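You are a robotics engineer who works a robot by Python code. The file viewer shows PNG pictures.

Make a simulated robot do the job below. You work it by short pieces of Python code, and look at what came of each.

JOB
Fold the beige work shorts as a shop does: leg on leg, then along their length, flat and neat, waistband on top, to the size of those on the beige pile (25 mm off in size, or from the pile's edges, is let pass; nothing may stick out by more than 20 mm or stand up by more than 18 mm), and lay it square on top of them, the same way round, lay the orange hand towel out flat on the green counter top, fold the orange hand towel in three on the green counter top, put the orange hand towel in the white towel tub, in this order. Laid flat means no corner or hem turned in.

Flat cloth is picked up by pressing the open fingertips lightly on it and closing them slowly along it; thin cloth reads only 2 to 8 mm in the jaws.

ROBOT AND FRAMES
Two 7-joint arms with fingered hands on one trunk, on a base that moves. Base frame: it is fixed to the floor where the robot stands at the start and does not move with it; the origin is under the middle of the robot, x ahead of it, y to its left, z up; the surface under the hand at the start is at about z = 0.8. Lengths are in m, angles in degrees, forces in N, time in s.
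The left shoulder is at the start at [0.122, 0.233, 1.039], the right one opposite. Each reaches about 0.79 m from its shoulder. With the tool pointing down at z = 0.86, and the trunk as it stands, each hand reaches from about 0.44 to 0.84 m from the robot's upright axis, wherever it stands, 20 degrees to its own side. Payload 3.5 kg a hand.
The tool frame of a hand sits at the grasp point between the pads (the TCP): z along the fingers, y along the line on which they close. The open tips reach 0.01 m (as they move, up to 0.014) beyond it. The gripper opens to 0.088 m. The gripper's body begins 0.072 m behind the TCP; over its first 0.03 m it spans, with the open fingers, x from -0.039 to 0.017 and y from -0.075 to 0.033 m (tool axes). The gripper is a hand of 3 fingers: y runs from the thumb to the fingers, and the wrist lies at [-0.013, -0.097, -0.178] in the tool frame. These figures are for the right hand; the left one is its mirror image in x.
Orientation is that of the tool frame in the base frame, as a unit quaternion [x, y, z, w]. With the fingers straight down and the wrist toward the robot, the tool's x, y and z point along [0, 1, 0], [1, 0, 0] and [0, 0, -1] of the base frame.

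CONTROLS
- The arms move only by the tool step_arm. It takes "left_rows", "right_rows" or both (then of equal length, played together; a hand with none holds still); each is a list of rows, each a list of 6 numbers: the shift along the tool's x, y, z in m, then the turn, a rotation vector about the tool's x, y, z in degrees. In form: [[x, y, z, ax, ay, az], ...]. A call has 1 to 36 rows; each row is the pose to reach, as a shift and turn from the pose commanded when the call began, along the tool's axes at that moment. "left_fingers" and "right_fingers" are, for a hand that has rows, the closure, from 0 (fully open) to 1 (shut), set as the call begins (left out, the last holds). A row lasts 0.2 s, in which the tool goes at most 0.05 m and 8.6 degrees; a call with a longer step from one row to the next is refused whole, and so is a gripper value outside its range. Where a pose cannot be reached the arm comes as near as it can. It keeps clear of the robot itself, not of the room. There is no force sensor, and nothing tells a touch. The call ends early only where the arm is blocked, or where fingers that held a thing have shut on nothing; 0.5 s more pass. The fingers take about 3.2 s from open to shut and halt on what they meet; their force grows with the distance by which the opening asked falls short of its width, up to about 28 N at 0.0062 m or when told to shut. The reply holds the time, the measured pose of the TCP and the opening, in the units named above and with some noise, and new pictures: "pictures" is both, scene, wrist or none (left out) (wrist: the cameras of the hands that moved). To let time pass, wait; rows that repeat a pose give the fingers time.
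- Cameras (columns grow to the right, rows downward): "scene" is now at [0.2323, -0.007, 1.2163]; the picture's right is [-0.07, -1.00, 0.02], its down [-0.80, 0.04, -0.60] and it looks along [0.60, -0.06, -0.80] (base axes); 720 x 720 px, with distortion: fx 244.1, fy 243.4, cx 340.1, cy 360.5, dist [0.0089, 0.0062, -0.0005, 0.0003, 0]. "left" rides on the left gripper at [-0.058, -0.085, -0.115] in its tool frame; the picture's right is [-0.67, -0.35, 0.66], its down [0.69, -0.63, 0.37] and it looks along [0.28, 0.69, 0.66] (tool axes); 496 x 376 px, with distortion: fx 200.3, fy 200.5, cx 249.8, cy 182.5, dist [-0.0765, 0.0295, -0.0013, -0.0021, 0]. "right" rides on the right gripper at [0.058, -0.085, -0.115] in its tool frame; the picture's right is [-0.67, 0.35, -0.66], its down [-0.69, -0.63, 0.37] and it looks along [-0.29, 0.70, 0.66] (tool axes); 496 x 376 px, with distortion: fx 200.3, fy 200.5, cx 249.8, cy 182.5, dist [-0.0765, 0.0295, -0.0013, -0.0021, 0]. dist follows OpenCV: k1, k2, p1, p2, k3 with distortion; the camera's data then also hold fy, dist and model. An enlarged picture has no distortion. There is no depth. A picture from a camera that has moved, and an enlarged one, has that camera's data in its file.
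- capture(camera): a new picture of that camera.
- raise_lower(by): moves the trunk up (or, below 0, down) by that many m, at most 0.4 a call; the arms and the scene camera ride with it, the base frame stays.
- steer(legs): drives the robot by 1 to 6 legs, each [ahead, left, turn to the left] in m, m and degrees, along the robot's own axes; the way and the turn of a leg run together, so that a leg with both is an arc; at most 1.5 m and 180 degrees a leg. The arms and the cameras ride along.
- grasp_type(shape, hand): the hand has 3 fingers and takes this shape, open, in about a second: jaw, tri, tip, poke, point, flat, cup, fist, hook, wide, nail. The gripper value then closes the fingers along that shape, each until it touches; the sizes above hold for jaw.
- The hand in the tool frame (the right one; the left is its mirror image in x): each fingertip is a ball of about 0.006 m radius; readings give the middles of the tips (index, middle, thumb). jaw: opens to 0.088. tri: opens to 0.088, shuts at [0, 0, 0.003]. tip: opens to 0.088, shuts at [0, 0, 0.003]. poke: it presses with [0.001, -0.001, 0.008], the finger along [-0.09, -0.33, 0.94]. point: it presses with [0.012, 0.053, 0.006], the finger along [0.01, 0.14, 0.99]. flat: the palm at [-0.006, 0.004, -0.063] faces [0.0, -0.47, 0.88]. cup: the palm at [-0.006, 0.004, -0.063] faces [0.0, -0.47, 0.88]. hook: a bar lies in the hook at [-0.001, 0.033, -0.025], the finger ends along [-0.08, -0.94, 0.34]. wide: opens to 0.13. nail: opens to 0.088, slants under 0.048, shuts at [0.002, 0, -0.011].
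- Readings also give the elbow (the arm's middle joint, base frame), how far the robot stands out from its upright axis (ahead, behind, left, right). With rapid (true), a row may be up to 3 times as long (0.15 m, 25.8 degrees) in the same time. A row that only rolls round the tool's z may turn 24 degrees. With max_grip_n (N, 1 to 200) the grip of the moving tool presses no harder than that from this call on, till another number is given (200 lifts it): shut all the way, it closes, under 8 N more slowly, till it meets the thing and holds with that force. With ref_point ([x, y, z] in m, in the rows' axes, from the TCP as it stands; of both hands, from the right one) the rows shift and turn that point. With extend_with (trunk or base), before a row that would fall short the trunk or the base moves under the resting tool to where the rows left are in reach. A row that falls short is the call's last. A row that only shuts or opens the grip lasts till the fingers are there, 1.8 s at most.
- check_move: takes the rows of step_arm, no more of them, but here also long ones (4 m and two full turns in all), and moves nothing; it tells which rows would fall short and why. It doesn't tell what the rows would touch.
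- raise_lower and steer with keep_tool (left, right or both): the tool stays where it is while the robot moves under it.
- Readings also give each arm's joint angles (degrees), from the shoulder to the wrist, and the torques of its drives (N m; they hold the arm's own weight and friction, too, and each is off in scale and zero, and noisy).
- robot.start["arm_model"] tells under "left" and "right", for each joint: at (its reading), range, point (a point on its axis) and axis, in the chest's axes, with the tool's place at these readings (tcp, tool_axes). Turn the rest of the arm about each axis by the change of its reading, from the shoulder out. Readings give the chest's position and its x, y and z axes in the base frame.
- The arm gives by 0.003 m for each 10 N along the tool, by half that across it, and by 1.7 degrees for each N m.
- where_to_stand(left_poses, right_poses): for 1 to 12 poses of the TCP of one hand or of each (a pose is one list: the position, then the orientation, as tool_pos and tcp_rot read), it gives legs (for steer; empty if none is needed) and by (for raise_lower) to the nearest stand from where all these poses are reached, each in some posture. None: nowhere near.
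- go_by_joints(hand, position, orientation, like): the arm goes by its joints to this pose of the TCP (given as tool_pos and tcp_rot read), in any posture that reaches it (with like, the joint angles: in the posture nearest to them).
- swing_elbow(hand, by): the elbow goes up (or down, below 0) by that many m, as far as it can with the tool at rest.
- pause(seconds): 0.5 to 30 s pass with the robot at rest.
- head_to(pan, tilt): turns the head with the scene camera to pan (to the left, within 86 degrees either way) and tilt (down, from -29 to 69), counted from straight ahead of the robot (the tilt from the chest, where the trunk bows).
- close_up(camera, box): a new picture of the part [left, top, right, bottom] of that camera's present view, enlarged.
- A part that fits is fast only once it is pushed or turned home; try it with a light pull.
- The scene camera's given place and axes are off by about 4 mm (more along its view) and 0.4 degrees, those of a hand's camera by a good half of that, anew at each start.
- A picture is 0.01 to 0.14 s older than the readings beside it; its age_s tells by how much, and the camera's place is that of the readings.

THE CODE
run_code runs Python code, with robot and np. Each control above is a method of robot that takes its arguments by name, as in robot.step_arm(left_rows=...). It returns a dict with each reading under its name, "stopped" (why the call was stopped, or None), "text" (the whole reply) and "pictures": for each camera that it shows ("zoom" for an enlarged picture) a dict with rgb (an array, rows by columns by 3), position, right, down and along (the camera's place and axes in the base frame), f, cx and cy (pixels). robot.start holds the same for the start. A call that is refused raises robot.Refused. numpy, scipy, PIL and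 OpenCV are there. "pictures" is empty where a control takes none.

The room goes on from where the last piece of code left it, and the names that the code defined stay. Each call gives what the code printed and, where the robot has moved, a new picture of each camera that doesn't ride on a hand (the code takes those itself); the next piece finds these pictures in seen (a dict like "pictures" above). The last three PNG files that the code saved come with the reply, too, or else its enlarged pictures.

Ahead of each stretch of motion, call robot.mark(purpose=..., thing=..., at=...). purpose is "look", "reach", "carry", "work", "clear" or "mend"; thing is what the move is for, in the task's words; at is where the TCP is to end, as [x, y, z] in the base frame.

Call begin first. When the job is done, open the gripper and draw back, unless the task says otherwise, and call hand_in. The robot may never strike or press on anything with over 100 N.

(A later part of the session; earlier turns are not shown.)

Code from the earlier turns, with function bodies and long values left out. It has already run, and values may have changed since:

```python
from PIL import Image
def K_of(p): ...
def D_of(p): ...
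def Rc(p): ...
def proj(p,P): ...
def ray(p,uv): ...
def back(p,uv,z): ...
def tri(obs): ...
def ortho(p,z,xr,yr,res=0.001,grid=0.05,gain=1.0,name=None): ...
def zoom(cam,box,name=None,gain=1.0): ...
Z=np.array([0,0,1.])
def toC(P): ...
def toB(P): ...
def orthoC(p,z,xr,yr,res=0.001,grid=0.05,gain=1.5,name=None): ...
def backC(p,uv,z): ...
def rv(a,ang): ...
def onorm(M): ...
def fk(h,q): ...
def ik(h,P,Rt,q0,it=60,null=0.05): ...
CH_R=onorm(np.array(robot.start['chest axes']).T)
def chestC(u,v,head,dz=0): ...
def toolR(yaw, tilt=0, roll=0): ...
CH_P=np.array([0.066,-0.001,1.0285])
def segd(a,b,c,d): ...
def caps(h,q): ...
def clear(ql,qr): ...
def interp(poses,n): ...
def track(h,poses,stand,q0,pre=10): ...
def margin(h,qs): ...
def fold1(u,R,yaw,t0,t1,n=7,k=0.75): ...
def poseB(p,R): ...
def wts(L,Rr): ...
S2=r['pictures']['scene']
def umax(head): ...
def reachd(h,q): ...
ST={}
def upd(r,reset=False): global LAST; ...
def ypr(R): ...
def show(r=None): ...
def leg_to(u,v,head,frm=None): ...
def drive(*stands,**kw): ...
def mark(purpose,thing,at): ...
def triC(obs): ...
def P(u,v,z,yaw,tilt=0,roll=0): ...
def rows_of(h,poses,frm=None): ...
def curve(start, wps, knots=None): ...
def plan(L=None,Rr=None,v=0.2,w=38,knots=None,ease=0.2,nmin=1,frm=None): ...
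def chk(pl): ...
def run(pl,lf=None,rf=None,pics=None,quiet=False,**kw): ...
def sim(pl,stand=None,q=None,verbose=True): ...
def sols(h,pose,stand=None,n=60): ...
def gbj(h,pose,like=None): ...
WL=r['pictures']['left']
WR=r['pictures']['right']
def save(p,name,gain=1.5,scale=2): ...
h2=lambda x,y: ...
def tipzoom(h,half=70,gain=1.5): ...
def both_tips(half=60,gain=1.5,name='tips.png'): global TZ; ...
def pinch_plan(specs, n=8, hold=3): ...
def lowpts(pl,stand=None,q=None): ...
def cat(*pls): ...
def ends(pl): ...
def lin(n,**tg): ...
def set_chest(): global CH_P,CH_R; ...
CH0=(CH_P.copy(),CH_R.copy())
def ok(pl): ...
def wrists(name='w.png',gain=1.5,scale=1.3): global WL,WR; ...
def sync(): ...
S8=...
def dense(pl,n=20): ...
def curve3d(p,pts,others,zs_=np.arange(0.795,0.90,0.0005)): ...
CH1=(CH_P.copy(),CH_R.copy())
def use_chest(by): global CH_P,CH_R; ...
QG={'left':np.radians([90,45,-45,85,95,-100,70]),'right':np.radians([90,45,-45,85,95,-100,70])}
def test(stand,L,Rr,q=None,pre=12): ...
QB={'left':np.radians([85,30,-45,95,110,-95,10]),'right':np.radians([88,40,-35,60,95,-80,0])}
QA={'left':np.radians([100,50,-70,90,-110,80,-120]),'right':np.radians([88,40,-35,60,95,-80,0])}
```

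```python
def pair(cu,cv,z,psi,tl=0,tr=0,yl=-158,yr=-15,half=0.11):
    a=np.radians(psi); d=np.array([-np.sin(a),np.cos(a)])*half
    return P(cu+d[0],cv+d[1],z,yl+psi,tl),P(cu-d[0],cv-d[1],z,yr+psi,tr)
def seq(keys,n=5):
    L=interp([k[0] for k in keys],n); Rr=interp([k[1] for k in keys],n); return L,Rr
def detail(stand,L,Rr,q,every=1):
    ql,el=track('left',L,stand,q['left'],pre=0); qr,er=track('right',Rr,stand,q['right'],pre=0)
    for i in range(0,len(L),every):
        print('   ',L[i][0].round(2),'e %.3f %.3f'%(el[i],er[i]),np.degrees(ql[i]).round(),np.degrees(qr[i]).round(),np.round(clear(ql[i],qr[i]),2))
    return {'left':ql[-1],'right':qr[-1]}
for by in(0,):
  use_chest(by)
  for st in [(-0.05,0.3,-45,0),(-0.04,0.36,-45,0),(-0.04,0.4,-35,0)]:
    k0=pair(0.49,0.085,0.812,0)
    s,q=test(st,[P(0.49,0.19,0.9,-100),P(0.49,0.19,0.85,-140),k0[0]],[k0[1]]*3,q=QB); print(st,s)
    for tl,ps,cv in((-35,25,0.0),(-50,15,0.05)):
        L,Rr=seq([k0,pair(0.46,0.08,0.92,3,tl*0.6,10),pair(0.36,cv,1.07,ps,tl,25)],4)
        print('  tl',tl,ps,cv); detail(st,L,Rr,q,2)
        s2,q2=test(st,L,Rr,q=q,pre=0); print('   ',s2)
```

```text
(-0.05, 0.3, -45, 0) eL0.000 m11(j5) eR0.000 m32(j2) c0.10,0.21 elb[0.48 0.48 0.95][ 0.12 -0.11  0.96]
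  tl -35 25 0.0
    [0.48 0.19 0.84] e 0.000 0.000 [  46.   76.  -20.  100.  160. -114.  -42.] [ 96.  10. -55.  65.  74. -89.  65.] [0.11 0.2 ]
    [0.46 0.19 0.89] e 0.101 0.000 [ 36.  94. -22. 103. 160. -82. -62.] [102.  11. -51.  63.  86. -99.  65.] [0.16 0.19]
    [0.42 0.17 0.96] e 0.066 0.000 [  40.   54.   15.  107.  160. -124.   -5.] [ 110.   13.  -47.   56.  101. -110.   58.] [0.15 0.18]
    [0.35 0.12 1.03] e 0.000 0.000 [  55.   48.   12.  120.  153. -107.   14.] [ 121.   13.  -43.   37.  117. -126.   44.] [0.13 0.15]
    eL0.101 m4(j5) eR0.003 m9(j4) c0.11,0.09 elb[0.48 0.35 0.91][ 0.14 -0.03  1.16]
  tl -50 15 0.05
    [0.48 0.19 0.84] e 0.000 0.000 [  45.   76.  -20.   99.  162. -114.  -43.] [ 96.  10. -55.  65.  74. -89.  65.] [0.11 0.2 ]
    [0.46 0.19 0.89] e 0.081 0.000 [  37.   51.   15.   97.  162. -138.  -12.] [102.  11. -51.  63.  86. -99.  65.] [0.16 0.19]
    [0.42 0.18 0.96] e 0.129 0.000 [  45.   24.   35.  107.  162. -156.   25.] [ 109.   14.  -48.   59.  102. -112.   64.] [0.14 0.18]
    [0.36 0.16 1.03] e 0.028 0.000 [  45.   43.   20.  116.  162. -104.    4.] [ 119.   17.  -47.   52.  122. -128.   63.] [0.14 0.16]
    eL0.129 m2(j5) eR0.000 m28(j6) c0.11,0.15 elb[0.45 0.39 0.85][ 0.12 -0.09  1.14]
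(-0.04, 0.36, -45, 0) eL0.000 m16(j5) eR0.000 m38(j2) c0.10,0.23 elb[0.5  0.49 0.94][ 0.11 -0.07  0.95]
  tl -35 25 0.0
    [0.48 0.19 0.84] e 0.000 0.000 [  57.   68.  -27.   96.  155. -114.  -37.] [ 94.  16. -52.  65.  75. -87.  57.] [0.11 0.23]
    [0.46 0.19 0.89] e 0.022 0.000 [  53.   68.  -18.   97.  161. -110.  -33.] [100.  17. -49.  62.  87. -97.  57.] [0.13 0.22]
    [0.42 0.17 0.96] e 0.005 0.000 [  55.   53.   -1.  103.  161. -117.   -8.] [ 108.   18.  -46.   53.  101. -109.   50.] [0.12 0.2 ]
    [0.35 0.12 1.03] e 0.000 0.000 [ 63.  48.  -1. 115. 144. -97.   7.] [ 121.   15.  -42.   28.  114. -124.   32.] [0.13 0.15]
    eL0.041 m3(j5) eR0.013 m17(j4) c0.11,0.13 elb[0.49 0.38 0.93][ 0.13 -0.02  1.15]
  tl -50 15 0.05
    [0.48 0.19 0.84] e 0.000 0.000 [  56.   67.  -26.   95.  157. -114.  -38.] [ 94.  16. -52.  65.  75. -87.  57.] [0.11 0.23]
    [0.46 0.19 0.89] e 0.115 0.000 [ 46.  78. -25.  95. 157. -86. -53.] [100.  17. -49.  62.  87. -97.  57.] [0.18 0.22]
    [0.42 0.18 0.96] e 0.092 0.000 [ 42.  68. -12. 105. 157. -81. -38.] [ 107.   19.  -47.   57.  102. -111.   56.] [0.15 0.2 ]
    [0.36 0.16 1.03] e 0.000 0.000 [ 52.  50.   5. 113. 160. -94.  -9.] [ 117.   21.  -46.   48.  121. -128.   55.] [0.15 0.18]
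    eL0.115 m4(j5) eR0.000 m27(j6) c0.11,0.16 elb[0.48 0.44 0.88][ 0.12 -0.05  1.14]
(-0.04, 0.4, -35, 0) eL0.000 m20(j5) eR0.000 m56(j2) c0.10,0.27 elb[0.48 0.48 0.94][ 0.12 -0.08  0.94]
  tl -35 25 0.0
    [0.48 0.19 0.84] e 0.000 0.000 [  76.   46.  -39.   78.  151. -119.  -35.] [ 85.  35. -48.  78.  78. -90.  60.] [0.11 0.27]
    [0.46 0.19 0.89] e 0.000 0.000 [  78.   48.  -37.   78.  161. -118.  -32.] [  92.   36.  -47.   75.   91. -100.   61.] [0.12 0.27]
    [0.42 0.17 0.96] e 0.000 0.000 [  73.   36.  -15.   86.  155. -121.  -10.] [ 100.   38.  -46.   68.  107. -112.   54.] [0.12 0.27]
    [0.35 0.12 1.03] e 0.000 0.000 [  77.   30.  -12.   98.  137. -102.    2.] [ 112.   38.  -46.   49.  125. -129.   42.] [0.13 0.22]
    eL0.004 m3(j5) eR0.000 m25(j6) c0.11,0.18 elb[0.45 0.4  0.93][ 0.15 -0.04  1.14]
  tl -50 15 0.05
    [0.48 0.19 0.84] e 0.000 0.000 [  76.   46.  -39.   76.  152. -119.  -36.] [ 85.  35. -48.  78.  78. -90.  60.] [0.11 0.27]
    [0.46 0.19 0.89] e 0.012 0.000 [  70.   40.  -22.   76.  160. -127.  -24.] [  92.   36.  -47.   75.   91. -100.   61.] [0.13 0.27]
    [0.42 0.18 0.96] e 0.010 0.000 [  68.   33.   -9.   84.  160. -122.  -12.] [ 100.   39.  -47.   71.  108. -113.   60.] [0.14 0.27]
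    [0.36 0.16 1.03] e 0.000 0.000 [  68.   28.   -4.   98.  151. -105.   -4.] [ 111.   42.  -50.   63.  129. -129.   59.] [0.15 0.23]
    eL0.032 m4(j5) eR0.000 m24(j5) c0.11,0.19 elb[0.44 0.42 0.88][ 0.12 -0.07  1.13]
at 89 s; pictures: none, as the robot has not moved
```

```python
def pair(cu,cv,z,psi,bl=0,br=0,yl=-152,yr=-15,half=0.11):
    Rz=rv(Z,np.radians(psi)); c=np.array([cu,cv,z]); d=Rz@np.array([0,half,0])
    return (c+d,Rz@rv([0,1,0],np.radians(bl))@toolR(yl)),(c-d,Rz@rv([0,1,0],np.radians(br))@toolR(yr))
print(pair(0,0,0,0,30,30)[1][1][:,2])
use_chest(0)
for st in [(-0.04,0.38,-35,0),(-0.04,0.42,-30,0),(-0.06,0.35,-30,0)]:
    k0=pair(0.49,0.085,0.812,0)
    s,q=test(st,[P(0.49,0.19,0.9,-100),P(0.49,0.19,0.85,-140),k0[0]],[k0[1]]*3,q=QB); print(st,s)
    for ps,cu,cv in((30,0.37,0.05),(40,0.38,0.05)):
        L,Rr=seq([k0,pair(0.46,0.08,0.92,6),pair(cu,cv,1.07,ps,10,10)],4)
        print('  ',ps,cu,cv); q2=detail(st,L,Rr,q,2)
        s2,q2=test(st,L,Rr,q=q,pre=0); print('   ',s2)
print('LAY')
for by in (0,0.08):
  use_chest(by)
  for st in [(-0.13,-0.53,25,0),(-0.1,-0.52,15,0)]:
    L,Rr=seq([pair(0.425,-0.72,1.085,90,10,10),pair(0.425,-0.6,1.0,90,25,30),pair(0.425,-0.51,0.86,90,35,45)],3)
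    s,q=test(st,L[:1],Rr[:1],q=q2); print(by,st); detail(st,L,Rr,q); print(test(st,L,Rr,q=q,pre=0)[0])
```

```text
[-0.5    0.    -0.866]
(-0.04, 0.38, -35, 0) eL0.000 m22(j5) eR0.000 m55(j2) c0.10,0.27 elb[0.48 0.49 0.93][ 0.12 -0.1   0.94]
   30 0.37 0.05
    [0.48 0.19 0.84] e 0.000 0.000 [  73.   51.  -38.   88.  144. -113.  -29.] [ 84.  34. -49.  82.  75. -89.  63.] [0.1  0.27]
    [0.46 0.19 0.89] e 0.000 0.000 [  79.   54.  -39.   93.  147. -111.  -20.] [ 89.  37. -46.  84.  83. -94.  62.] [0.1  0.27]
    [0.42 0.18 0.96] e 0.000 0.000 [  85.   56.  -38.  100.  148. -104.   -7.] [  95.   40.  -44.   82.   97. -101.   55.] [0.1  0.26]
    [0.35 0.16 1.03] e 0.000 0.000 [ 95.  56. -38. 107. 144. -93.  14.] [ 105.   42.  -43.   74.  115. -112.   44.] [0.1  0.17]
    eL0.000 m15(j5) eR0.000 m40(j5) c0.10,0.12 elb[0.49 0.46 1.08][ 0.13 -0.1   1.1 ]
   40 0.38 0.05
    [0.48 0.19 0.84] e 0.000 0.000 [  73.   51.  -38.   88.  144. -113.  -29.] [ 84.  34. -49.  82.  75. -89.  63.] [0.1  0.27]
    [0.46 0.19 0.89] e 0.000 0.000 [  79.   54.  -39.   93.  147. -111.  -20.] [ 89.  37. -46.  84.  83. -94.  62.] [0.1  0.27]
    [0.41 0.18 0.96] e 0.000 0.000 [  85.   56.  -38.  101.  146. -102.   -5.] [  96.   39.  -44.   80.   97. -100.   51.] [0.1  0.26]
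    [0.34 0.15 1.03] e 0.000 0.000 [ 96.  56. -39. 110. 137. -89.  21.] [ 107.   37.  -42.   66.  115. -112.   34.] [0.1  0.15]
    eL0.000 m15(j5) eR0.000 m40(j5) c0.09,0.10 elb[0.49 0.46 1.09][ 0.15 -0.08  1.11]
(-0.04, 0.42, -30, 0) eL0.000 m26(j5) eR0.000 m60(j4) c0.10,0.27 elb[0.46 0.49 0.94][ 0.12 -0.08  0.94]
   30 0.37 0.05
    [0.48 0.19 0.84] e 0.000 0.000 [  82.   36.  -42.   72.  140. -117.  -31.] [ 79.  45. -45.  85.  77. -87.  60.] [0.1  0.28]
    [0.46 0.19 0.89] e 0.000 0.000 [  87.   39.  -42.   79.  144. -115.  -22.] [ 84.  48. -43.  87.  86. -92.  58.] [0.1  0.28]
    [0.42 0.18 0.96] e 0.000 0.000 [  92.   41.  -42.   86.  144. -108.   -8.] [  91.   51.  -41.   84.  100. -100.   51.] [0.1  0.26]
    [0.35 0.16 1.03] e 0.000 0.000 [100.  40. -41.  94. 140. -97.  12.] [ 101.   52.  -41.   75.  118. -113.   41.] [0.1  0.17]
    eL0.000 m18(j5) eR0.000 m37(j5) c0.10,0.12 elb[0.47 0.47 1.07][ 0.13 -0.08  1.1 ]
   40 0.38 0.05
    [0.48 0.19 0.84] e 0.000 0.000 [  82.   36.  -42.   72.  140. -117.  -31.] [ 79.  45. -45.  85.  77. -87.  60.] [0.1  0.28]
    [0.46 0.19 0.89] e 0.000 0.000 [  87.   39.  -42.   79.  144. -115.  -22.] [ 84.  48. -43.  87.  86. -92.  58.] [0.1  0.28]
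    [0.41 0.18 0.96] e 0.000 0.000 [  92.   41.  -42.   88.  142. -106.   -6.] [ 91.  50. -41.  82. 100. -99.  47.] [0.1  0.26]
    [0.34 0.15 1.03] e 0.000 0.000 [101.  41. -42.  97. 133. -92.  19.] [ 103.   48.  -40.   68.  118. -113.   31.] [0.1  0.15]
    eL0.000 m18(j5) eR0.000 m37(j5) c0.09,0.11 elb[0.47 0.47 1.08][ 0.15 -0.06  1.1 ]
(-0.06, 0.35, -30, 0) eL0.000 m20(j5) eR0.000 m58(j2) c0.10,0.28 elb[0.45 0.48 0.94][ 0.13 -0.12  0.94]
   30 0.37 0.05
    [0.48 0.19 0.84] e 0.000 0.000 [  77.   47.  -40.   81.  146. -118.  -32.] [ 83.  37. -49.  86.  75. -92.  70.] [0.1  0.28]
    [0.46 0.19 0.89] e 0.000 0.000 [  82.   51.  -41.   87.  150. -116.  -24.] [ 88.  40. -47.  88.  83. -97.  68.] [0.1  0.28]
    [0.42 0.18 0.96] e 0.000 0.000 [  88.   53.  -40.   95.  151. -108.  -11.] [  94.   44.  -44.   86.   97. -103.   61.] [0.1  0.27]
    [0.35 0.16 1.03] e 0.000 0.000 [ 96.  54. -39. 104. 147. -96.   9.] [ 104.   46.  -43.   78.  115. -113.   50.] [0.1  0.18]
    eL0.000 m12(j5) eR0.000 m39(j5) c0.10,0.13 elb[0.46 0.47 1.08][ 0.13 -0.13  1.1 ]
   40 0.38 0.05
    [0.48 0.19 0.84] e 0.000 0.000 [  77.   47.  -40.   81.  146. -118.  -32.] [ 83.  37. -49.  86.  75. -92.  70.] [0.1  0.28]
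    [0.46 0.19 0.89] e 0.000 0.000 [  82.   51.  -41.   87.  150. -116.  -24.] [ 88.  40. -47.  88.  83. -97.  68.] [0.1  0.28]
    [0.41 0.18 0.96] e 0.000 0.000 [  87.   54.  -40.   97.  149. -106.   -9.] [  95.   42.  -44.   84.   97. -102.   58.] [0.1  0.26]
    [0.34 0.15 1.03] e 0.000 0.000 [ 96.  55. -39. 107. 140. -91.  16.] [ 105.   41.  -42.   71.  115. -112.   40.] [0.1  0.16]
    eL0.000 m12(j5) eR0.000 m40(j5) c0.09,0.11 elb[0.46 0.47 1.09][ 0.16 -0.11  1.1 ]
LAY
0 (-0.13, -0.53, 25, 0)
    [ 0.32 -0.68  1.06] e 0.000 0.000 [123.   1. -50.  72. 108. -71.  35.] [  95.   88.  -44.   78.  149. -125.   12.] [0.06 0.08]
    [ 0.32 -0.64  1.03] e 0.000 0.000 [112.   8. -52.  85. 103. -66.  36.] [  97.   83.  -49.   81.  143. -125.   18.] [0.08 0.1 ]
    [ 0.32 -0.6   1.  ] e 0.000 0.000 [102.  14. -51.  94.  99. -62.  33.] [ 100.   75.  -54.   82.  138. -126.   24.] [0.1  0.12]
    [ 0.32 -0.57  0.95] e 0.000 0.000 [ 92.  18. -52. 100.  95. -58.  28.] [  98.   70.  -58.   83.  131. -124.   26.] [0.1  0.13]
    [ 0.32 -0.54  0.91] e 0.000 0.000 [ 81.  21. -52. 103.  95. -54.  18.] [  97.   62.  -62.   81.  125. -122.   28.] [0.1  0.15]
    [ 0.32 -0.51  0.86] e 0.000 0.000 [ 72.  24. -51. 103.  98. -51.   5.] [  96.   54.  -67.   75.  120. -121.   29.] [0.1  0.19]
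eL0.000 m24(j2) eR0.000 m15(j5) c0.06,0.08 elb[ 0.1  -0.12  0.87][ 0.38 -0.7   1.04]
0 (-0.1, -0.52, 15, 0)
    [ 0.32 -0.68  1.06] e 0.000 0.000 [120.  14. -54.  90. 102. -72.  53.] [ 102.   76.  -47.   78.  147. -125.   15.] [0.07 0.07]
    [ 0.32 -0.64  1.03] e 0.000 0.000 [110.  21. -53. 102.  96. -67.  54.] [ 104.   70.  -52.   81.  141. -125.   20.] [0.09 0.08]
    [ 0.32 -0.6   1.  ] e 0.000 0.000 [100.  28. -52. 112.  90. -63.  52.] [ 106.   63.  -58.   80.  137. -125.   25.] [0.1  0.08]
    [ 0.32 -0.57  0.95] e 0.000 0.000 [ 89.  32. -52. 118.  84. -57.  47.] [ 104.   57.  -62.   80.  131. -123.   27.] [0.1 0.1]
    [ 0.32 -0.54  0.91] e 0.000 0.000 [ 77.  36. -52. 121.  81. -51.  37.] [ 103.   49.  -66.   77.  125. -121.   28.] [0.1  0.12]
    [ 0.32 -0.51  0.86] e 0.000 0.000 [ 67.  40. -53. 121.  83. -43.  23.] [ 102.   40.  -70.   71.  119. -120.   28.] [0.1  0.16]
eL0.000 m23(j4) eR0.000 m17(j5) c0.07,0.07 elb[ 0.16 -0.08  0.89][ 0.38 -0.7   1.04]
0.08 (-0.13, -0.53, 25, 0)
    [ 0.32 -0.68  1.06] e 0.000 0.000 [104.  -2. -57.  71. 101. -63.  25.] [  72.   79.  -36.   77.  133. -113.    2.] [0.09 0.14]
    [ 0.32 -0.64  1.03] e 0.000 0.000 [ 94.   5. -58.  81.  98. -58.  23.] [  75.   72.  -42.   78.  126. -114.    9.] [0.1  0.16]
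    [ 0.32 -0.6   1.  ] e 0.000 0.000 [ 85.  11. -57.  88.  97. -54.  17.] [  79.   64.  -48.   77.  121. -116.   14.] [0.1  0.19]
    [ 0.32 -0.57  0.95] e 0.000 0.000 [ 75.  14. -57.  90.  97. -50.   7.] [  79.   57.  -53.   74.  114. -115.   16.] [0.1  0.21]
    [ 0.32 -0.54  0.91] e 0.000 0.000 [ 66.  16. -56.  89. 101. -48.  -6.] [  79.   49.  -57.   67.  107. -113.   16.] [0.1  0.23]
    [ 0.32 -0.51  0.86] e 0.000 0.000 [ 57.  16. -53.  85. 109. -50. -22.] [  79.   38.  -60.   55.  100. -110.   13.] [0.1  0.22]
eL0.000 m21(j2) eR0.000 m31(j5) c0.09,0.14 elb[ 0.05 -0.17  0.93][ 0.34 -0.67  1.07]
0.08 (-0.1, -0.52, 15, 0)
    [ 0.32 -0.68  1.06] e 0.000 0.000 [101.  11. -60.  90.  92. -64.  45.] [  80.   66.  -40.   76.  131. -115.    5.] [0.1  0.14]
    [ 0.32 -0.64  1.03] e 0.000 0.000 [ 91.  18. -60.  99.  86. -59.  43.] [  82.   60.  -46.   77.  125. -116.   10.] [0.1  0.15]
    [ 0.32 -0.6   1.  ] e 0.000 0.000 [ 81.  24. -59. 106.  83. -53.  37.] [  85.   52.  -52.   74.  120. -117.   14.] [0.1  0.16]
    [ 0.32 -0.57  0.95] e 0.000 0.000 [ 71.  28. -60. 108.  81. -46.  28.] [  85.   45.  -56.   70.  113. -115.   15.] [0.1  0.19]
    [ 0.32 -0.54  0.91] e 0.000 0.000 [ 63.  32. -60. 108.  84. -38.  13.] [  84.   36.  -60.   63.  106. -112.   15.] [0.1  0.22]
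    [ 0.32 -0.51  0.86] e 0.000 0.000 [ 55.  35. -61. 104.  97. -32.  -9.] [  85.   25.  -64.   49.   99. -109.   11.] [0.1  0.23]
eL0.000 m34(j2) eR0.000 m33(j5) c0.10,0.14 elb[ 0.11 -0.11  0.95][ 0.33 -0.67  1.07]
at 89 s; pictures: none, as the robot has not moved
```

```python
for z in (0.6,0.7,0.8): print(z,backC(S2,[(0,403),(200,345),(392,292)],z).round(2).tolist())
print('floor line',backC(S8,[(130,340),(0,600)],0.0).round(2).tolist(), backC(S8,[(0,350),(25,360)],0.7).round(2).tolist())
```

```text
0.6 [[-1.54, 0.67, 0.6], [-0.53, 0.69, 0.6], [0.2, 0.68, 0.6]]
0.7 [[-1.27, 0.58, 0.7], [-0.42, 0.59, 0.7], [0.19, 0.59, 0.7]]
0.8 [[-0.99, 0.49, 0.8], [-0.31, 0.5, 0.8], [0.18, 0.49, 0.8]]
floor line [[0.75, 1.15, 0.0], [-0.25, 1.11, 0.0]] [[0.25, 0.65, 0.7], [0.23, 0.6, 0.7]]
at 89 s; pictures: none, as the robot has not moved
```

```python
mark('reach','beige work shorts',[0.49,0.08,0.81])
r=upd(robot.raise_lower(by=0.08),True); show(); print(r['chest position'],r['stands out'])
r=upd(robot.head_to(pan=32,tilt=45),True)
S9=r['pictures']['scene']; save(S9,'s.png',2.0,1)
```

```text
t 90.7 stopped None base [-0.302  0.042  0.   ] trunk [-0.117, 0.337]
  left [0.3021 0.15   0.9865] [-8.8, 0.5, -3.0] w 0.0688 err [0. 0. 0.] q [108.0, 61.9, -63.4, 102.3, 103.6, -95.3, 87.8] tq [12.84, 3.59, 5.93, -0.97, -0.1, 0.01, 0.08]
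  right [ 0.3022 -0.0499  0.9866] [8.9, 0.1, 2.8] w 0.0682 err [0. 0. 0.] q [107.5, 57.6, -61.5, 101.0, 102.5, -98.4, 90.4] tq [18.33, 4.29, 5.2, -0.33, -0.17, 0.06, 0.02]
[-0.218, 0.098, 1.0282] [0.67, 0.26, 0.46, 0.44]
at 92 s; pictures: scene, s.png
```

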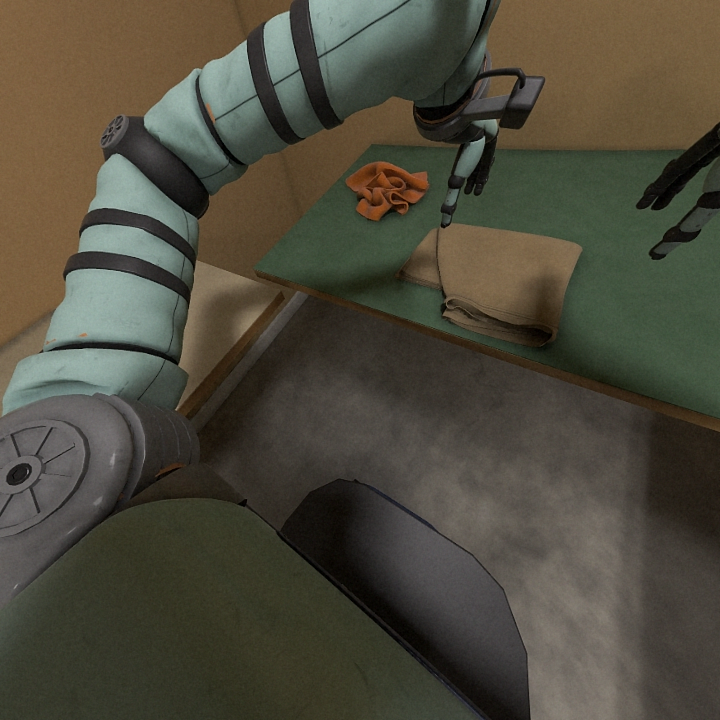

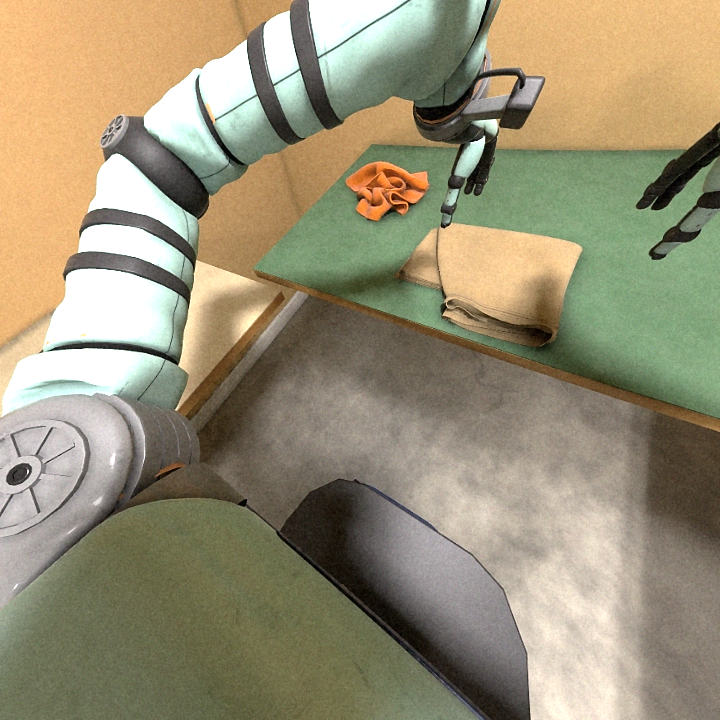

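```python
print('left bench corner',triC([(S9,(280,291)),(S2,(393,290))]))
print('counter corner',triC([(S9,(255,270)),(S2,(398,249))]))
X,_=tri([(S9,(280,291)),(S2,(393,290))])
print(backC(S9,[(280,291),(180,407)],X[2]),backC(S2,[(0,400),(200,343)],X[2]))
print(LAST['stands out'], robot.start['stands out'])
zoom('scene',[180,250,380,450],'z1.png',3.0);
```

```text
left bench corner (array([0.187 , 0.4947, 0.8038]), [[-0.3, -0.2], [0.1, 0.4]])
counter corner (array([0.2254, 0.6161, 0.8025]), [[-0.9, -0.8], [0.3, 1.2]])
[[ 0.1866  0.4936  0.8038]
 [-0.1431  0.4905  0.8038]] [[-0.9896  0.4947  0.8038]
 [-0.3074  0.5018  0.8038]]
[0.66, 0.26, 0.46, 0.44] [0.61, 0.24, 0.49, 0.58]
at 92 s; pictures: z1.png
```

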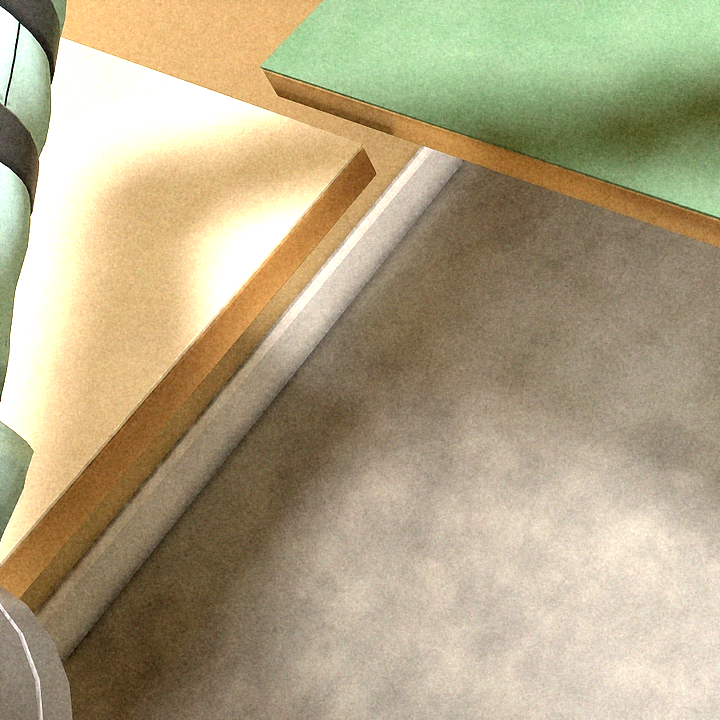

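```python
for by in (0,0.06,0.1):
  use_chest(by)
  for st in [(-0.04,0.16,-30,0),(-0.1,0.16,-30,0),(-0.06,0.15,-40,0),(-0.1,0.17,-20,0)]:
   for yl in(-150,-140):
    k0=pair(0.49,0.08,0.812,0,yl=yl,half=0.1)
    s,q=test(st,[P(0.49,0.19,0.9,-100),P(0.49,0.19,0.85,-130),k0[0]],[k0[1]]*3,q=QB)
    L,Rr=seq([k0,pair(0.46,0.075,0.92,8,8,0,yl=yl,half=0.1),pair(0.38,0.0,1.07,35,10,10,yl=yl,half=0.1)],4)
    s2,q2=test(st,L,Rr,q=q,pre=0); print(by,st,yl,s[:68],'|',s2[:48])
```

```text
0 (-0.04, 0.16, -30, 0) -150 eL0.000 m10(j5) eR0.000 m40(j2) c0.09,0.19 elb[0.43 0.46 0.95][ 0.21 | eL0.079 m5(j5) eR0.000 m39(j5) c0.08,0.12 elb[0.
0 (-0.04, 0.16, -30, 0) -140 eL0.000 m14(j5) eR0.000 m40(j2) c0.09,0.19 elb[0.42 0.47 0.95][ 0.21 | eL0.014 m2(j5) eR0.000 m39(j5) c0.09,0.12 elb[0.
0 (-0.1, 0.16, -30, 0) -150 eL0.000 m7(j5) eR0.000 m33(j2) c0.09,0.20 elb[0.39 0.43 0.95][ 0.17  | eL0.079 m2(j5) eR0.000 m34(j2) c0.08,0.18 elb[0.
0 (-0.1, 0.16, -30, 0) -140 eL0.000 m12(j5) eR0.000 m33(j2) c0.09,0.20 elb[0.38 0.44 0.94][ 0.17 | eL0.041 m3(j5) eR0.000 m34(j2) c0.09,0.17 elb[0.
0 (-0.06, 0.15, -40, 0) -150 eL0.000 m7(j5) eR0.000 m22(j2) c0.09,0.16 elb[0.41 0.45 0.98][ 0.17  | eL0.067 m2(j5) eR0.000 m24(j2) c0.06,0.14 elb[0.
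0 (-0.06, 0.15, -40, 0) -140 eL0.000 m10(j5) eR0.000 m22(j2) c0.09,0.16 elb[0.4  0.46 0.97][ 0.17 | eL0.038 m2(j5) eR0.000 m24(j2) c0.07,0.14 elb[0.
0 (-0.1, 0.17, -20, 0) -150 eL0.000 m9(j5) eR0.000 m49(j2) c0.09,0.24 elb[0.38 0.42 0.95][ 0.2   | eL0.055 m2(j5) eR0.000 m41(j5) c0.08,0.16 elb[0.
0 (-0.1, 0.17, -20, 0) -140 eL0.000 m15(j5) eR0.000 m49(j2) c0.09,0.24 elb[0.37 0.43 0.94][ 0.2  | eL0.008 m3(j5) eR0.000 m41(j5) c0.09,0.15 elb[0.
0.06 (-0.04, 0.16, -30, 0) -150 eL0.000 m21(j5) eR0.000 m34(j2) c0.09,0.22 elb[0.41 0.45 0.98][ 0.18 | eL0.000 m4(j5) eR0.000 m36(j2) c0.08,0.17 elb[0.
0.06 (-0.04, 0.16, -30, 0) -140 eL0.000 m25(j5) eR0.000 m34(j2) c0.09,0.22 elb[0.4  0.46 0.98][ 0.18 | eL0.000 m10(j5) eR0.000 m36(j2) c0.09,0.16 elb[0
0.06 (-0.1, 0.16, -30, 0) -150 eL0.000 m18(j5) eR0.000 m25(j2) c0.09,0.20 elb[0.36 0.41 0.99][ 0.14 | eL0.012 m3(j5) eR0.000 m28(j2) c0.08,0.21 elb[0.
0.06 (-0.1, 0.16, -30, 0) -140 eL0.000 m22(j5) eR0.000 m25(j2) c0.09,0.20 elb[0.36 0.42 0.98][ 0.14 | eL0.000 m6(j5) eR0.000 m28(j2) c0.09,0.21 elb[0.
0.06 (-0.06, 0.15, -40, 0) -150 eL0.000 m17(j5) eR0.000 m16(j2) c0.09,0.18 elb[0.4  0.44 1.  ][ 0.14 | eL0.013 m3(j5) eR0.000 m19(j2) c0.08,0.18 elb[0.
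0.06 (-0.06, 0.15, -40, 0) -140 eL0.000 m20(j5) eR0.000 m16(j2) c0.09,0.18 elb[0.39 0.45 1.  ][ 0.14 | eL0.000 m4(j5) eR0.000 m19(j2) c0.09,0.18 elb[0.
0.06 (-0.1, 0.17, -20, 0) -150 eL0.000 m21(j5) eR0.000 m41(j2) c0.09,0.24 elb[0.35 0.39 0.99][ 0.16 | eL0.000 m2(j5) eR0.000 m44(j2) c0.08,0.22 elb[0.
0.06 (-0.1, 0.17, -20, 0) -140 eL0.000 m25(j5) eR0.000 m41(j2) c0.09,0.24 elb[0.34 0.41 0.98][ 0.16 | eL0.000 m9(j5) eR0.000 m44(j2) c0.09,0.20 elb[0.
0.1 (-0.04, 0.16, -30, 0) -150 eL0.000 m26(j5) eR0.000 m29(j2) c0.09,0.20 elb[0.39 0.43 1.01][ 0.16 | eL0.000 m10(j5) eR0.000 m32(j2) c0.08,0.20 elb[0
0.1 (-0.04, 0.16, -30, 0) -140 eL0.000 m30(j5) eR0.000 m29(j2) c0.09,0.20 elb[0.38 0.45 1.01][ 0.16 | eL0.000 m13(j4) eR0.000 m32(j2) c0.09,0.18 elb[0
0.1 (-0.1, 0.16, -30, 0) -150 eL0.000 m25(j5) eR0.000 m17(j2) c0.09,0.18 elb[0.35 0.38 1.02][ 0.13 | eL0.000 m6(j5) eR0.000 m21(j2) c0.08,0.19 elb[0.
0.1 (-0.1, 0.16, -30, 0) -140 eL0.000 m27(j5) eR0.000 m17(j2) c0.09,0.18 elb[0.34 0.4  1.01][ 0.13 | eL0.000 m12(j5) eR0.000 m21(j2) c0.09,0.19 elb[0
0.1 (-0.06, 0.15, -40, 0) -150 eL0.000 m24(j5) eR0.000 m8(j2) c0.09,0.15 elb[0.39 0.43 1.02][ 0.13  | eL0.000 m7(j5) eR0.000 m13(j2) c0.08,0.17 elb[0.
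0.1 (-0.06, 0.15, -40, 0) -140 eL0.000 m26(j5) eR0.000 m8(j2) c0.09,0.15 elb[0.38 0.44 1.02][ 0.13  | eL0.000 m9(j4) eR0.000 m13(j2) c0.09,0.17 elb[0.
0.1 (-0.1, 0.17, -20, 0) -150 eL0.000 m30(j5) eR0.000 m36(j2) c0.09,0.22 elb[0.33 0.35 1.03][ 0.15 | eL0.000 m8(j5) eR0.000 m38(j2) c0.08,0.23 elb[0.
0.1 (-0.1, 0.17, -20, 0) -140 eL0.000 m31(j5) eR0.000 m36(j2) c0.09,0.22 elb[0.32 0.37 1.02][ 0.15 | eL0.000 m15(j5) eR0.000 m38(j2) c0.09,0.23 elb[0
at 92 s; pictures: none, as the robot has not moved
```

```python
r=upd(robot.raise_lower(by=0.1),True); show(); print(r['stands out']); set_chest(); print(np.degrees(np.arcsin(CH_R[0,2])))
CH2=(CH_P.copy(),CH_R.copy())
for st in [(-0.04,0.16,-28,0),(-0.08,0.16,-25,0),(-0.05,0.17,-20,0)]:
   for yl in(-160,-150):
    k0=pair(0.49,0.08,0.812,0,yl=yl,half=0.1)
    s,q=test(st,[P(0.49,0.19,0.9,-100),P(0.49,0.19,0.85,-130),k0[0]],[k0[1]]*3,q=QB)
    L,Rr=seq([k0,pair(0.46,0.075,0.92,8,-5,0,yl=yl+5,half=0.1),pair(0.38,0.02,1.08,35,0,10,yl=yl+10,half=0.1)],4)
    s2,q2=test(st,L,Rr,q=q,pre=0); print(st,yl,s[:68],'|',s2[:48])
for st in [(-0.13,-0.53,25,0),(-0.1,-0.52,20,0),(-0.07,-0.52,20,0)]:
    L,Rr=seq([pair(0.435,-0.72,1.085,90,10,10,half=0.1),pair(0.435,-0.6,1.0,90,25,30,half=0.1),pair(0.435,-0.51,0.86,90,35,45,half=0.1)],3)
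    s,q=test(st,L[:1],Rr[:1],q=q2); print(st,test(st,L,Rr,q=q,pre=0)[0])
```

```text
t 93.8 stopped None base [-0.302  0.042  0.   ] trunk [-0.217, 0.237]
  left [0.3014 0.1494 1.0876] [-8.8, 0.3, -3.4] w 0.0688 err [0. 0. 0.] q [98.3, 54.8, -64.8, 91.6, 99.6, -89.3, 79.4] tq [13.85, 4.28, 5.5, -0.48, -0.01, 0.06, 0.01]
  right [ 0.3022 -0.05    1.0878] [8.9, -0.1, 2.8] w 0.0682 err [0. 0. 0.] q [99.0, 51.3, -64.6, 90.2, 98.3, -90.6, 81.2] tq [19.76, 4.57, 5.16, -0.19, -0.17, 0.15, 0.02]
[0.67, 0.26, 0.44, 0.42]
[ 0.0255 -0.0018  1.1371]
8.83584882261469
(-0.04, 0.16, -28, 0) -160 eL0.000 m22(j5) eR0.000 m33(j2) c0.08,0.22 elb[0.4  0.42 1.01][ 0.17 | eL0.000 m13(j4) eR0.000 m35(j2) c0.07,0.17 elb[0
(-0.04, 0.16, -28, 0) -150 eL0.000 m26(j5) eR0.000 m33(j2) c0.09,0.22 elb[0.39 0.43 1.  ][ 0.17 | eL0.000 m10(j4) eR0.000 m35(j2) c0.08,0.15 elb[0
(-0.08, 0.16, -25, 0) -160 eL0.000 m21(j5) eR0.000 m32(j2) c0.08,0.21 elb[0.36 0.38 1.01][ 0.15 | eL0.000 m19(j5) eR0.000 m34(j2) c0.07,0.21 elb[0
(-0.08, 0.16, -25, 0) -150 eL0.000 m25(j5) eR0.000 m32(j2) c0.09,0.21 elb[0.36 0.4  1.01][ 0.15 | eL0.000 m19(j4) eR0.000 m34(j2) c0.08,0.19 elb[0
(-0.05, 0.17, -20, 0) -160 eL0.000 m23(j5) eR0.000 m43(j2) c0.08,0.24 elb[0.38 0.4  1.01][ 0.18 | eL0.000 m21(j5) eR0.000 m45(j2) c0.07,0.17 elb[0
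(-0.05, 0.17, -20, 0) -150 eL0.000 m27(j5) eR0.000 m43(j2) c0.09,0.24 elb[0.37 0.41 1.  ][ 0.18 | eL0.000 m19(j4) eR0.000 m45(j2) c0.08,0.16 elb[0
(-0.13, -0.53, 25, 0) eL0.000 m17(j2) eR0.000 m34(j5) c0.08,0.14 elb[ 0.05 -0.19  0.94][ 0.33 -0.67  1.07]
(-0.1, -0.52, 20, 0) eL0.000 m25(j2) eR0.000 m34(j5) c0.08,0.15 elb[ 0.08 -0.15  0.94][ 0.35 -0.68  1.07]
(-0.07, -0.52, 20, 0) eL0.000 m27(j2) eR0.000 m32(j5) c0.08,0.13 elb[ 0.11 -0.12  0.95][ 0.38 -0.7   1.07]
at 94 s; pictures: scene
```

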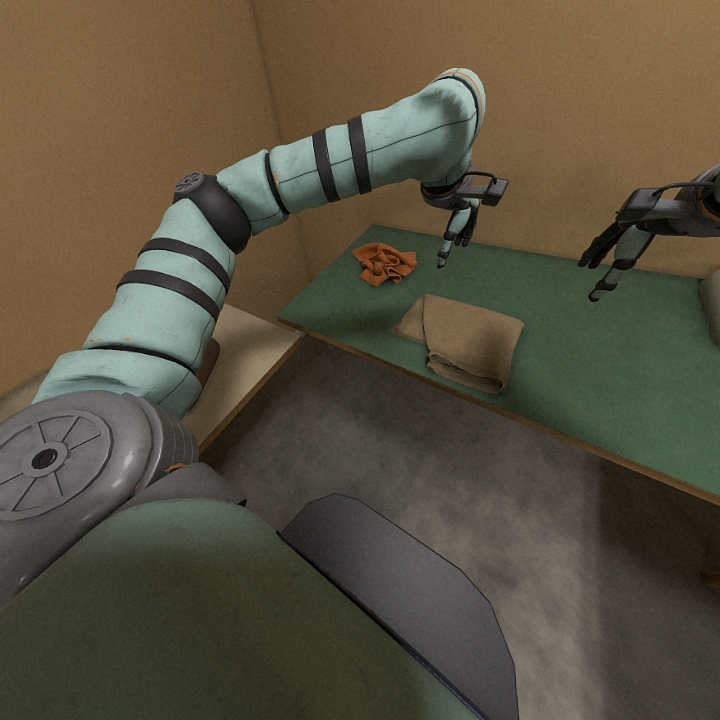

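```python
Sx=seen['scene']; print(toC(Sx['position']))
b=np.array([*ST['base'][:2],0])
for z in (0.75,0.85): print(z,(backC(Sx,[(303,505),(335,493),(360,500),(455,560),(490,600),(515,665)],z)-b).round(3)[:,:2].tolist())
r=drive((-0.06,0.16,-21))
r=upd(robot.head_to(pan=12,tilt=52),True)
S10=r['pictures']['scene']
orthoC(S10,0.815,(0.15,0.7),(-0.2,0.4),res=0.001,name='o0.png');
```

```text
[-0.1592  0.0835  1.3368]
0.75 [[0.138, 0.187], [0.192, 0.141], [0.208, 0.089], [0.214, -0.102], [0.194, -0.163], [0.143, -0.204]]
0.85 [[0.139, 0.162], [0.183, 0.124], [0.197, 0.081], [0.202, -0.077], [0.185, -0.128], [0.143, -0.162]]
t 96.2 stopped None base [ -0.055   0.157 -21.1  ] trunk [-0.217, 0.238]
  left [0.5439 0.0447 1.0878] [-29.8, 0.2, -3.4] w 0.0688 err [0. 0. 0.] q [98.3, 54.9, -64.7, 91.7, 99.6, -89.4, 79.4] tq [14.66, 4.5, 5.95, -0.63, -0.04, 0.04, 0.01]
  right [ 0.4721 -0.142   1.0878] [-12.1, 0.1, 2.9] w 0.0682 err [0. 0. 0.] q [99.1, 51.4, -64.6, 90.3, 98.6, -90.9, 81.3] tq [19.86, 4.71, 5.11, -0.27, -0.13, 0.09, 0.01]
at 97 s; pictures: scene, o0.png
```

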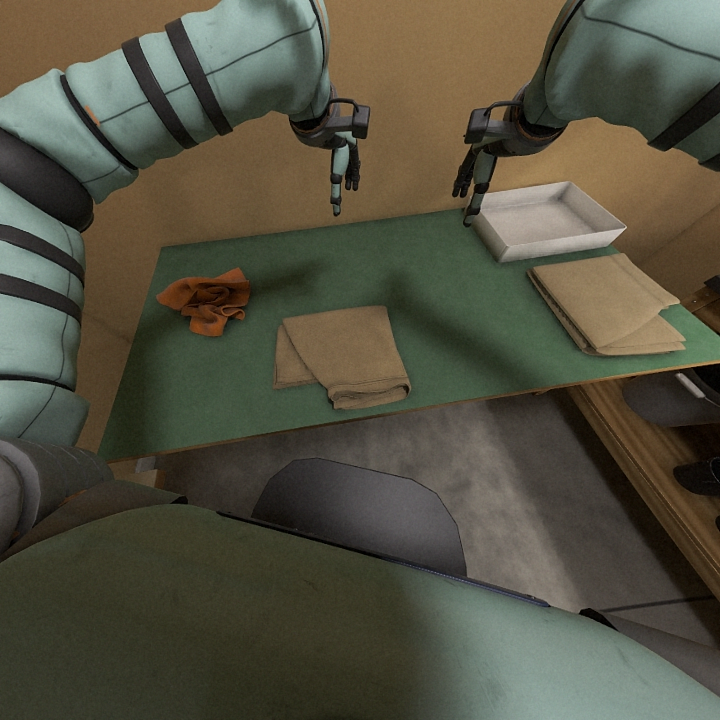

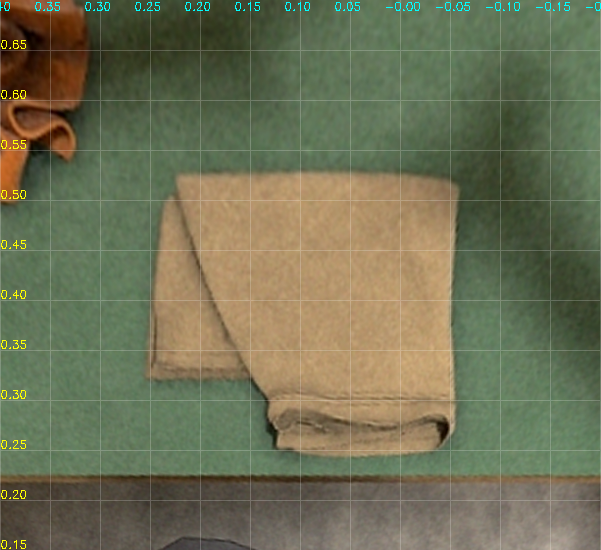

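```python
HL=P(0.510,0.188,0.862,-155,-7); HR=P(0.508,-0.031,0.862,-13,7)
pl=plan(L=[P(0.53,0.15,0.96,-100,-3),HL],Rr=[P(0.50,-0.08,0.96,-13,3),HR],v=0.2,w=38)
dn=lin(3,left=P(0.510,0.188,0.812,-155,-7),right=P(0.508,-0.031,0.812,-13,7),frm=ends(pl))
L,Rr=seq([(dn['left'][-1],dn['right'][-1]),pair(0.46,0.075,0.92,8,-5,0,yl=-150,half=0.1),pair(0.38,0.02,1.08,35,0,10,yl=-145,half=0.1)],4)
lowpts(cat(pl,dn))
if ok(cat(pl,dn,{'left':L,'right':Rr})):
    r=run(pl,lf=0.33,rf=0.33); wrists(); print(toC(r['left_elbow']))
    a=orthoC(WL,0.818,(0.3,0.62),(-0.12,0.3),res=0.0007,grid=0.02);b=orthoC(WR,0.818,(0.3,0.62),(-0.12,0.3),res=0.0007,grid=0.02)
    Image.fromarray(np.hstack([a,b])).save('o0.png')
```

```text
left err 0.000 margin [72. 62. 82. 45.  6. 30. 94.] end [  64.   39.  -46.   47.  151. -131.  -68.]
   right err 0.000 margin [71. 42. 71. 54. 65. 73. 85.] end [ 82.  19. -76.  65.  71. -75.  84.]
   clear [0.076 0.243] end [0.112 0.243]
    left [[0.38, 0.37, 1.03], [0.62, 0.23, 0.98], [0.62, 0.23, 0.98], [0.54, 0.19, 0.89], [0.51, 0.19, 0.81], [0.57, 0.28, 0.92]]
    right [[0.2, -0.19, 1.06], [0.43, -0.03, 1.0], [0.43, -0.03, 1.0], [0.49, -0.04, 0.9], [0.5, -0.03, 0.81], [0.45, 0.04, 0.94]]
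32 rows ['every row is in reach']
t 102.7 stopped None base [ -0.055   0.157 -21.1  ] trunk [-0.217, 0.238]
  left [0.5098 0.1883 0.8623] [-154.7, -7.1, 0.1] w 0.0583 err [-0.2  0.3  0.3] q [67.7, 44.9, -50.3, 54.9, 159.0, -131.0, -62.7] tq [14.23, 6.4, 3.95, 1.64, 0.39, 0.17, 0.03]
  right [ 0.5085 -0.0304  0.8624] [-13.0, 6.8, -0.2] w 0.0568 err [0.5 0.6 0.4] q [86.4, 22.6, -75.6, 70.4, 77.0, -80.1, 86.7] tq [20.27, 4.22, 4.53, 0.8, -0.15, 0.0, 0.01]
[0.3825 0.3921 1.056 ]
at 103 s; pictures: scene, w.png, o0.png
```

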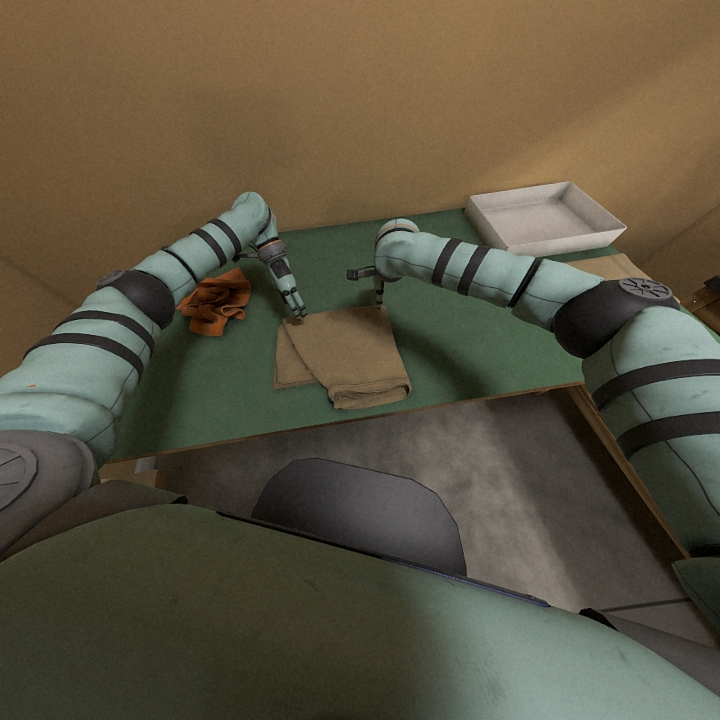

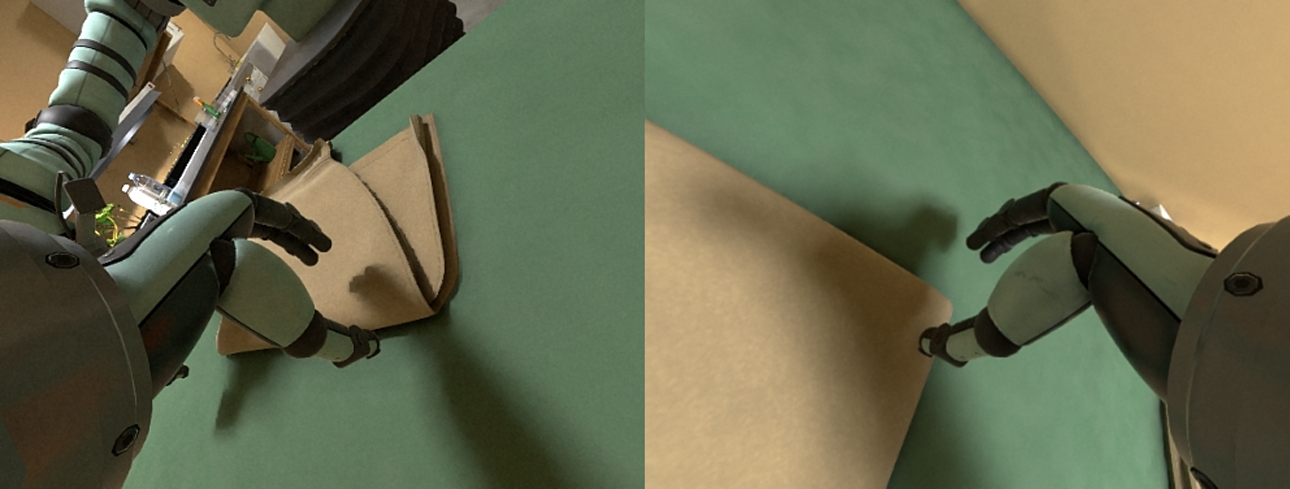

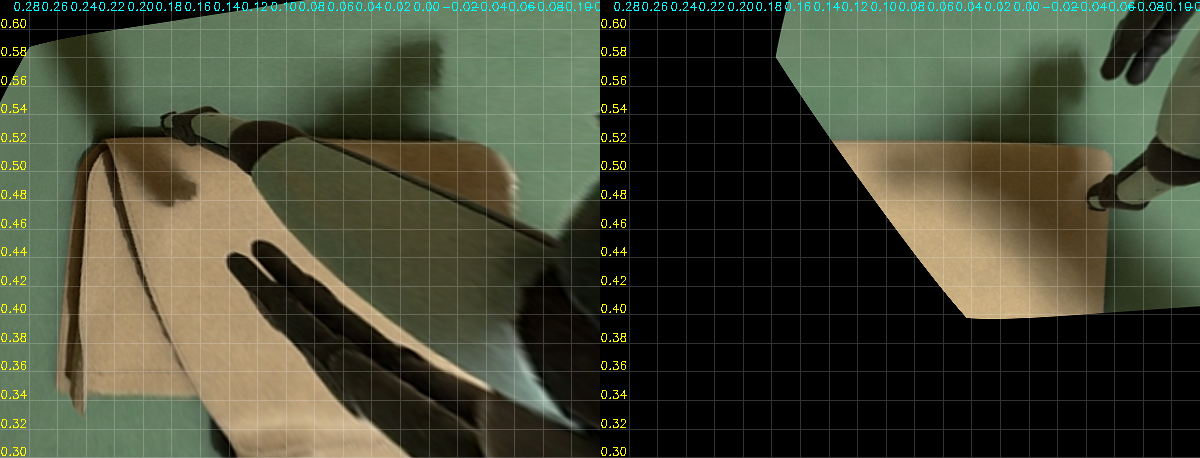

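```python
GL=P(0.511,0.188,0.8115,-155,-7); GR=P(0.508,-0.029,0.8115,-13,7)
pl=plan(L=[GL],Rr=[GR],v=0.06,ease=0.3)
r=run(pl); print(r['left_fingertips'],r['right_fingertips'])
both_tips(half=75,name='t1.png')
```

```text
t 104.4 stopped None base [ -0.055   0.157 -21.1  ] trunk [-0.217, 0.238]
  left [0.5104 0.1881 0.8142] [-154.7, -7.0, 0.3] w 0.0581 err [-0.6  0.1  2.7] q [65.2, 39.6, -48.9, 46.6, 152.1, -129.1, -70.5] tq [12.45, 5.09, 2.12, 0.92, -0.06, -0.05, -0.02]
  right [ 0.5074 -0.0286  0.8138] [-13.0, 6.9, 0.1] w 0.057 err [-0.6  0.4  2.3] q [82.1, 19.3, -77.0, 65.5, 71.2, -74.3, 84.7] tq [17.16, 2.28, 3.25, 0.98, 0.08, 0.21, -0.1]
[[-0.0047, 0.0365, 0.0029], [0.0091, 0.0355, 0.0029], [0.0003, -0.0363, 0.0024]] [[0.0048, 0.0352, 0.0035], [-0.0094, 0.0359, 0.0026], [0.0003, -0.0362, 0.0022]]
at 105 s; pictures: scene, t1.png
```

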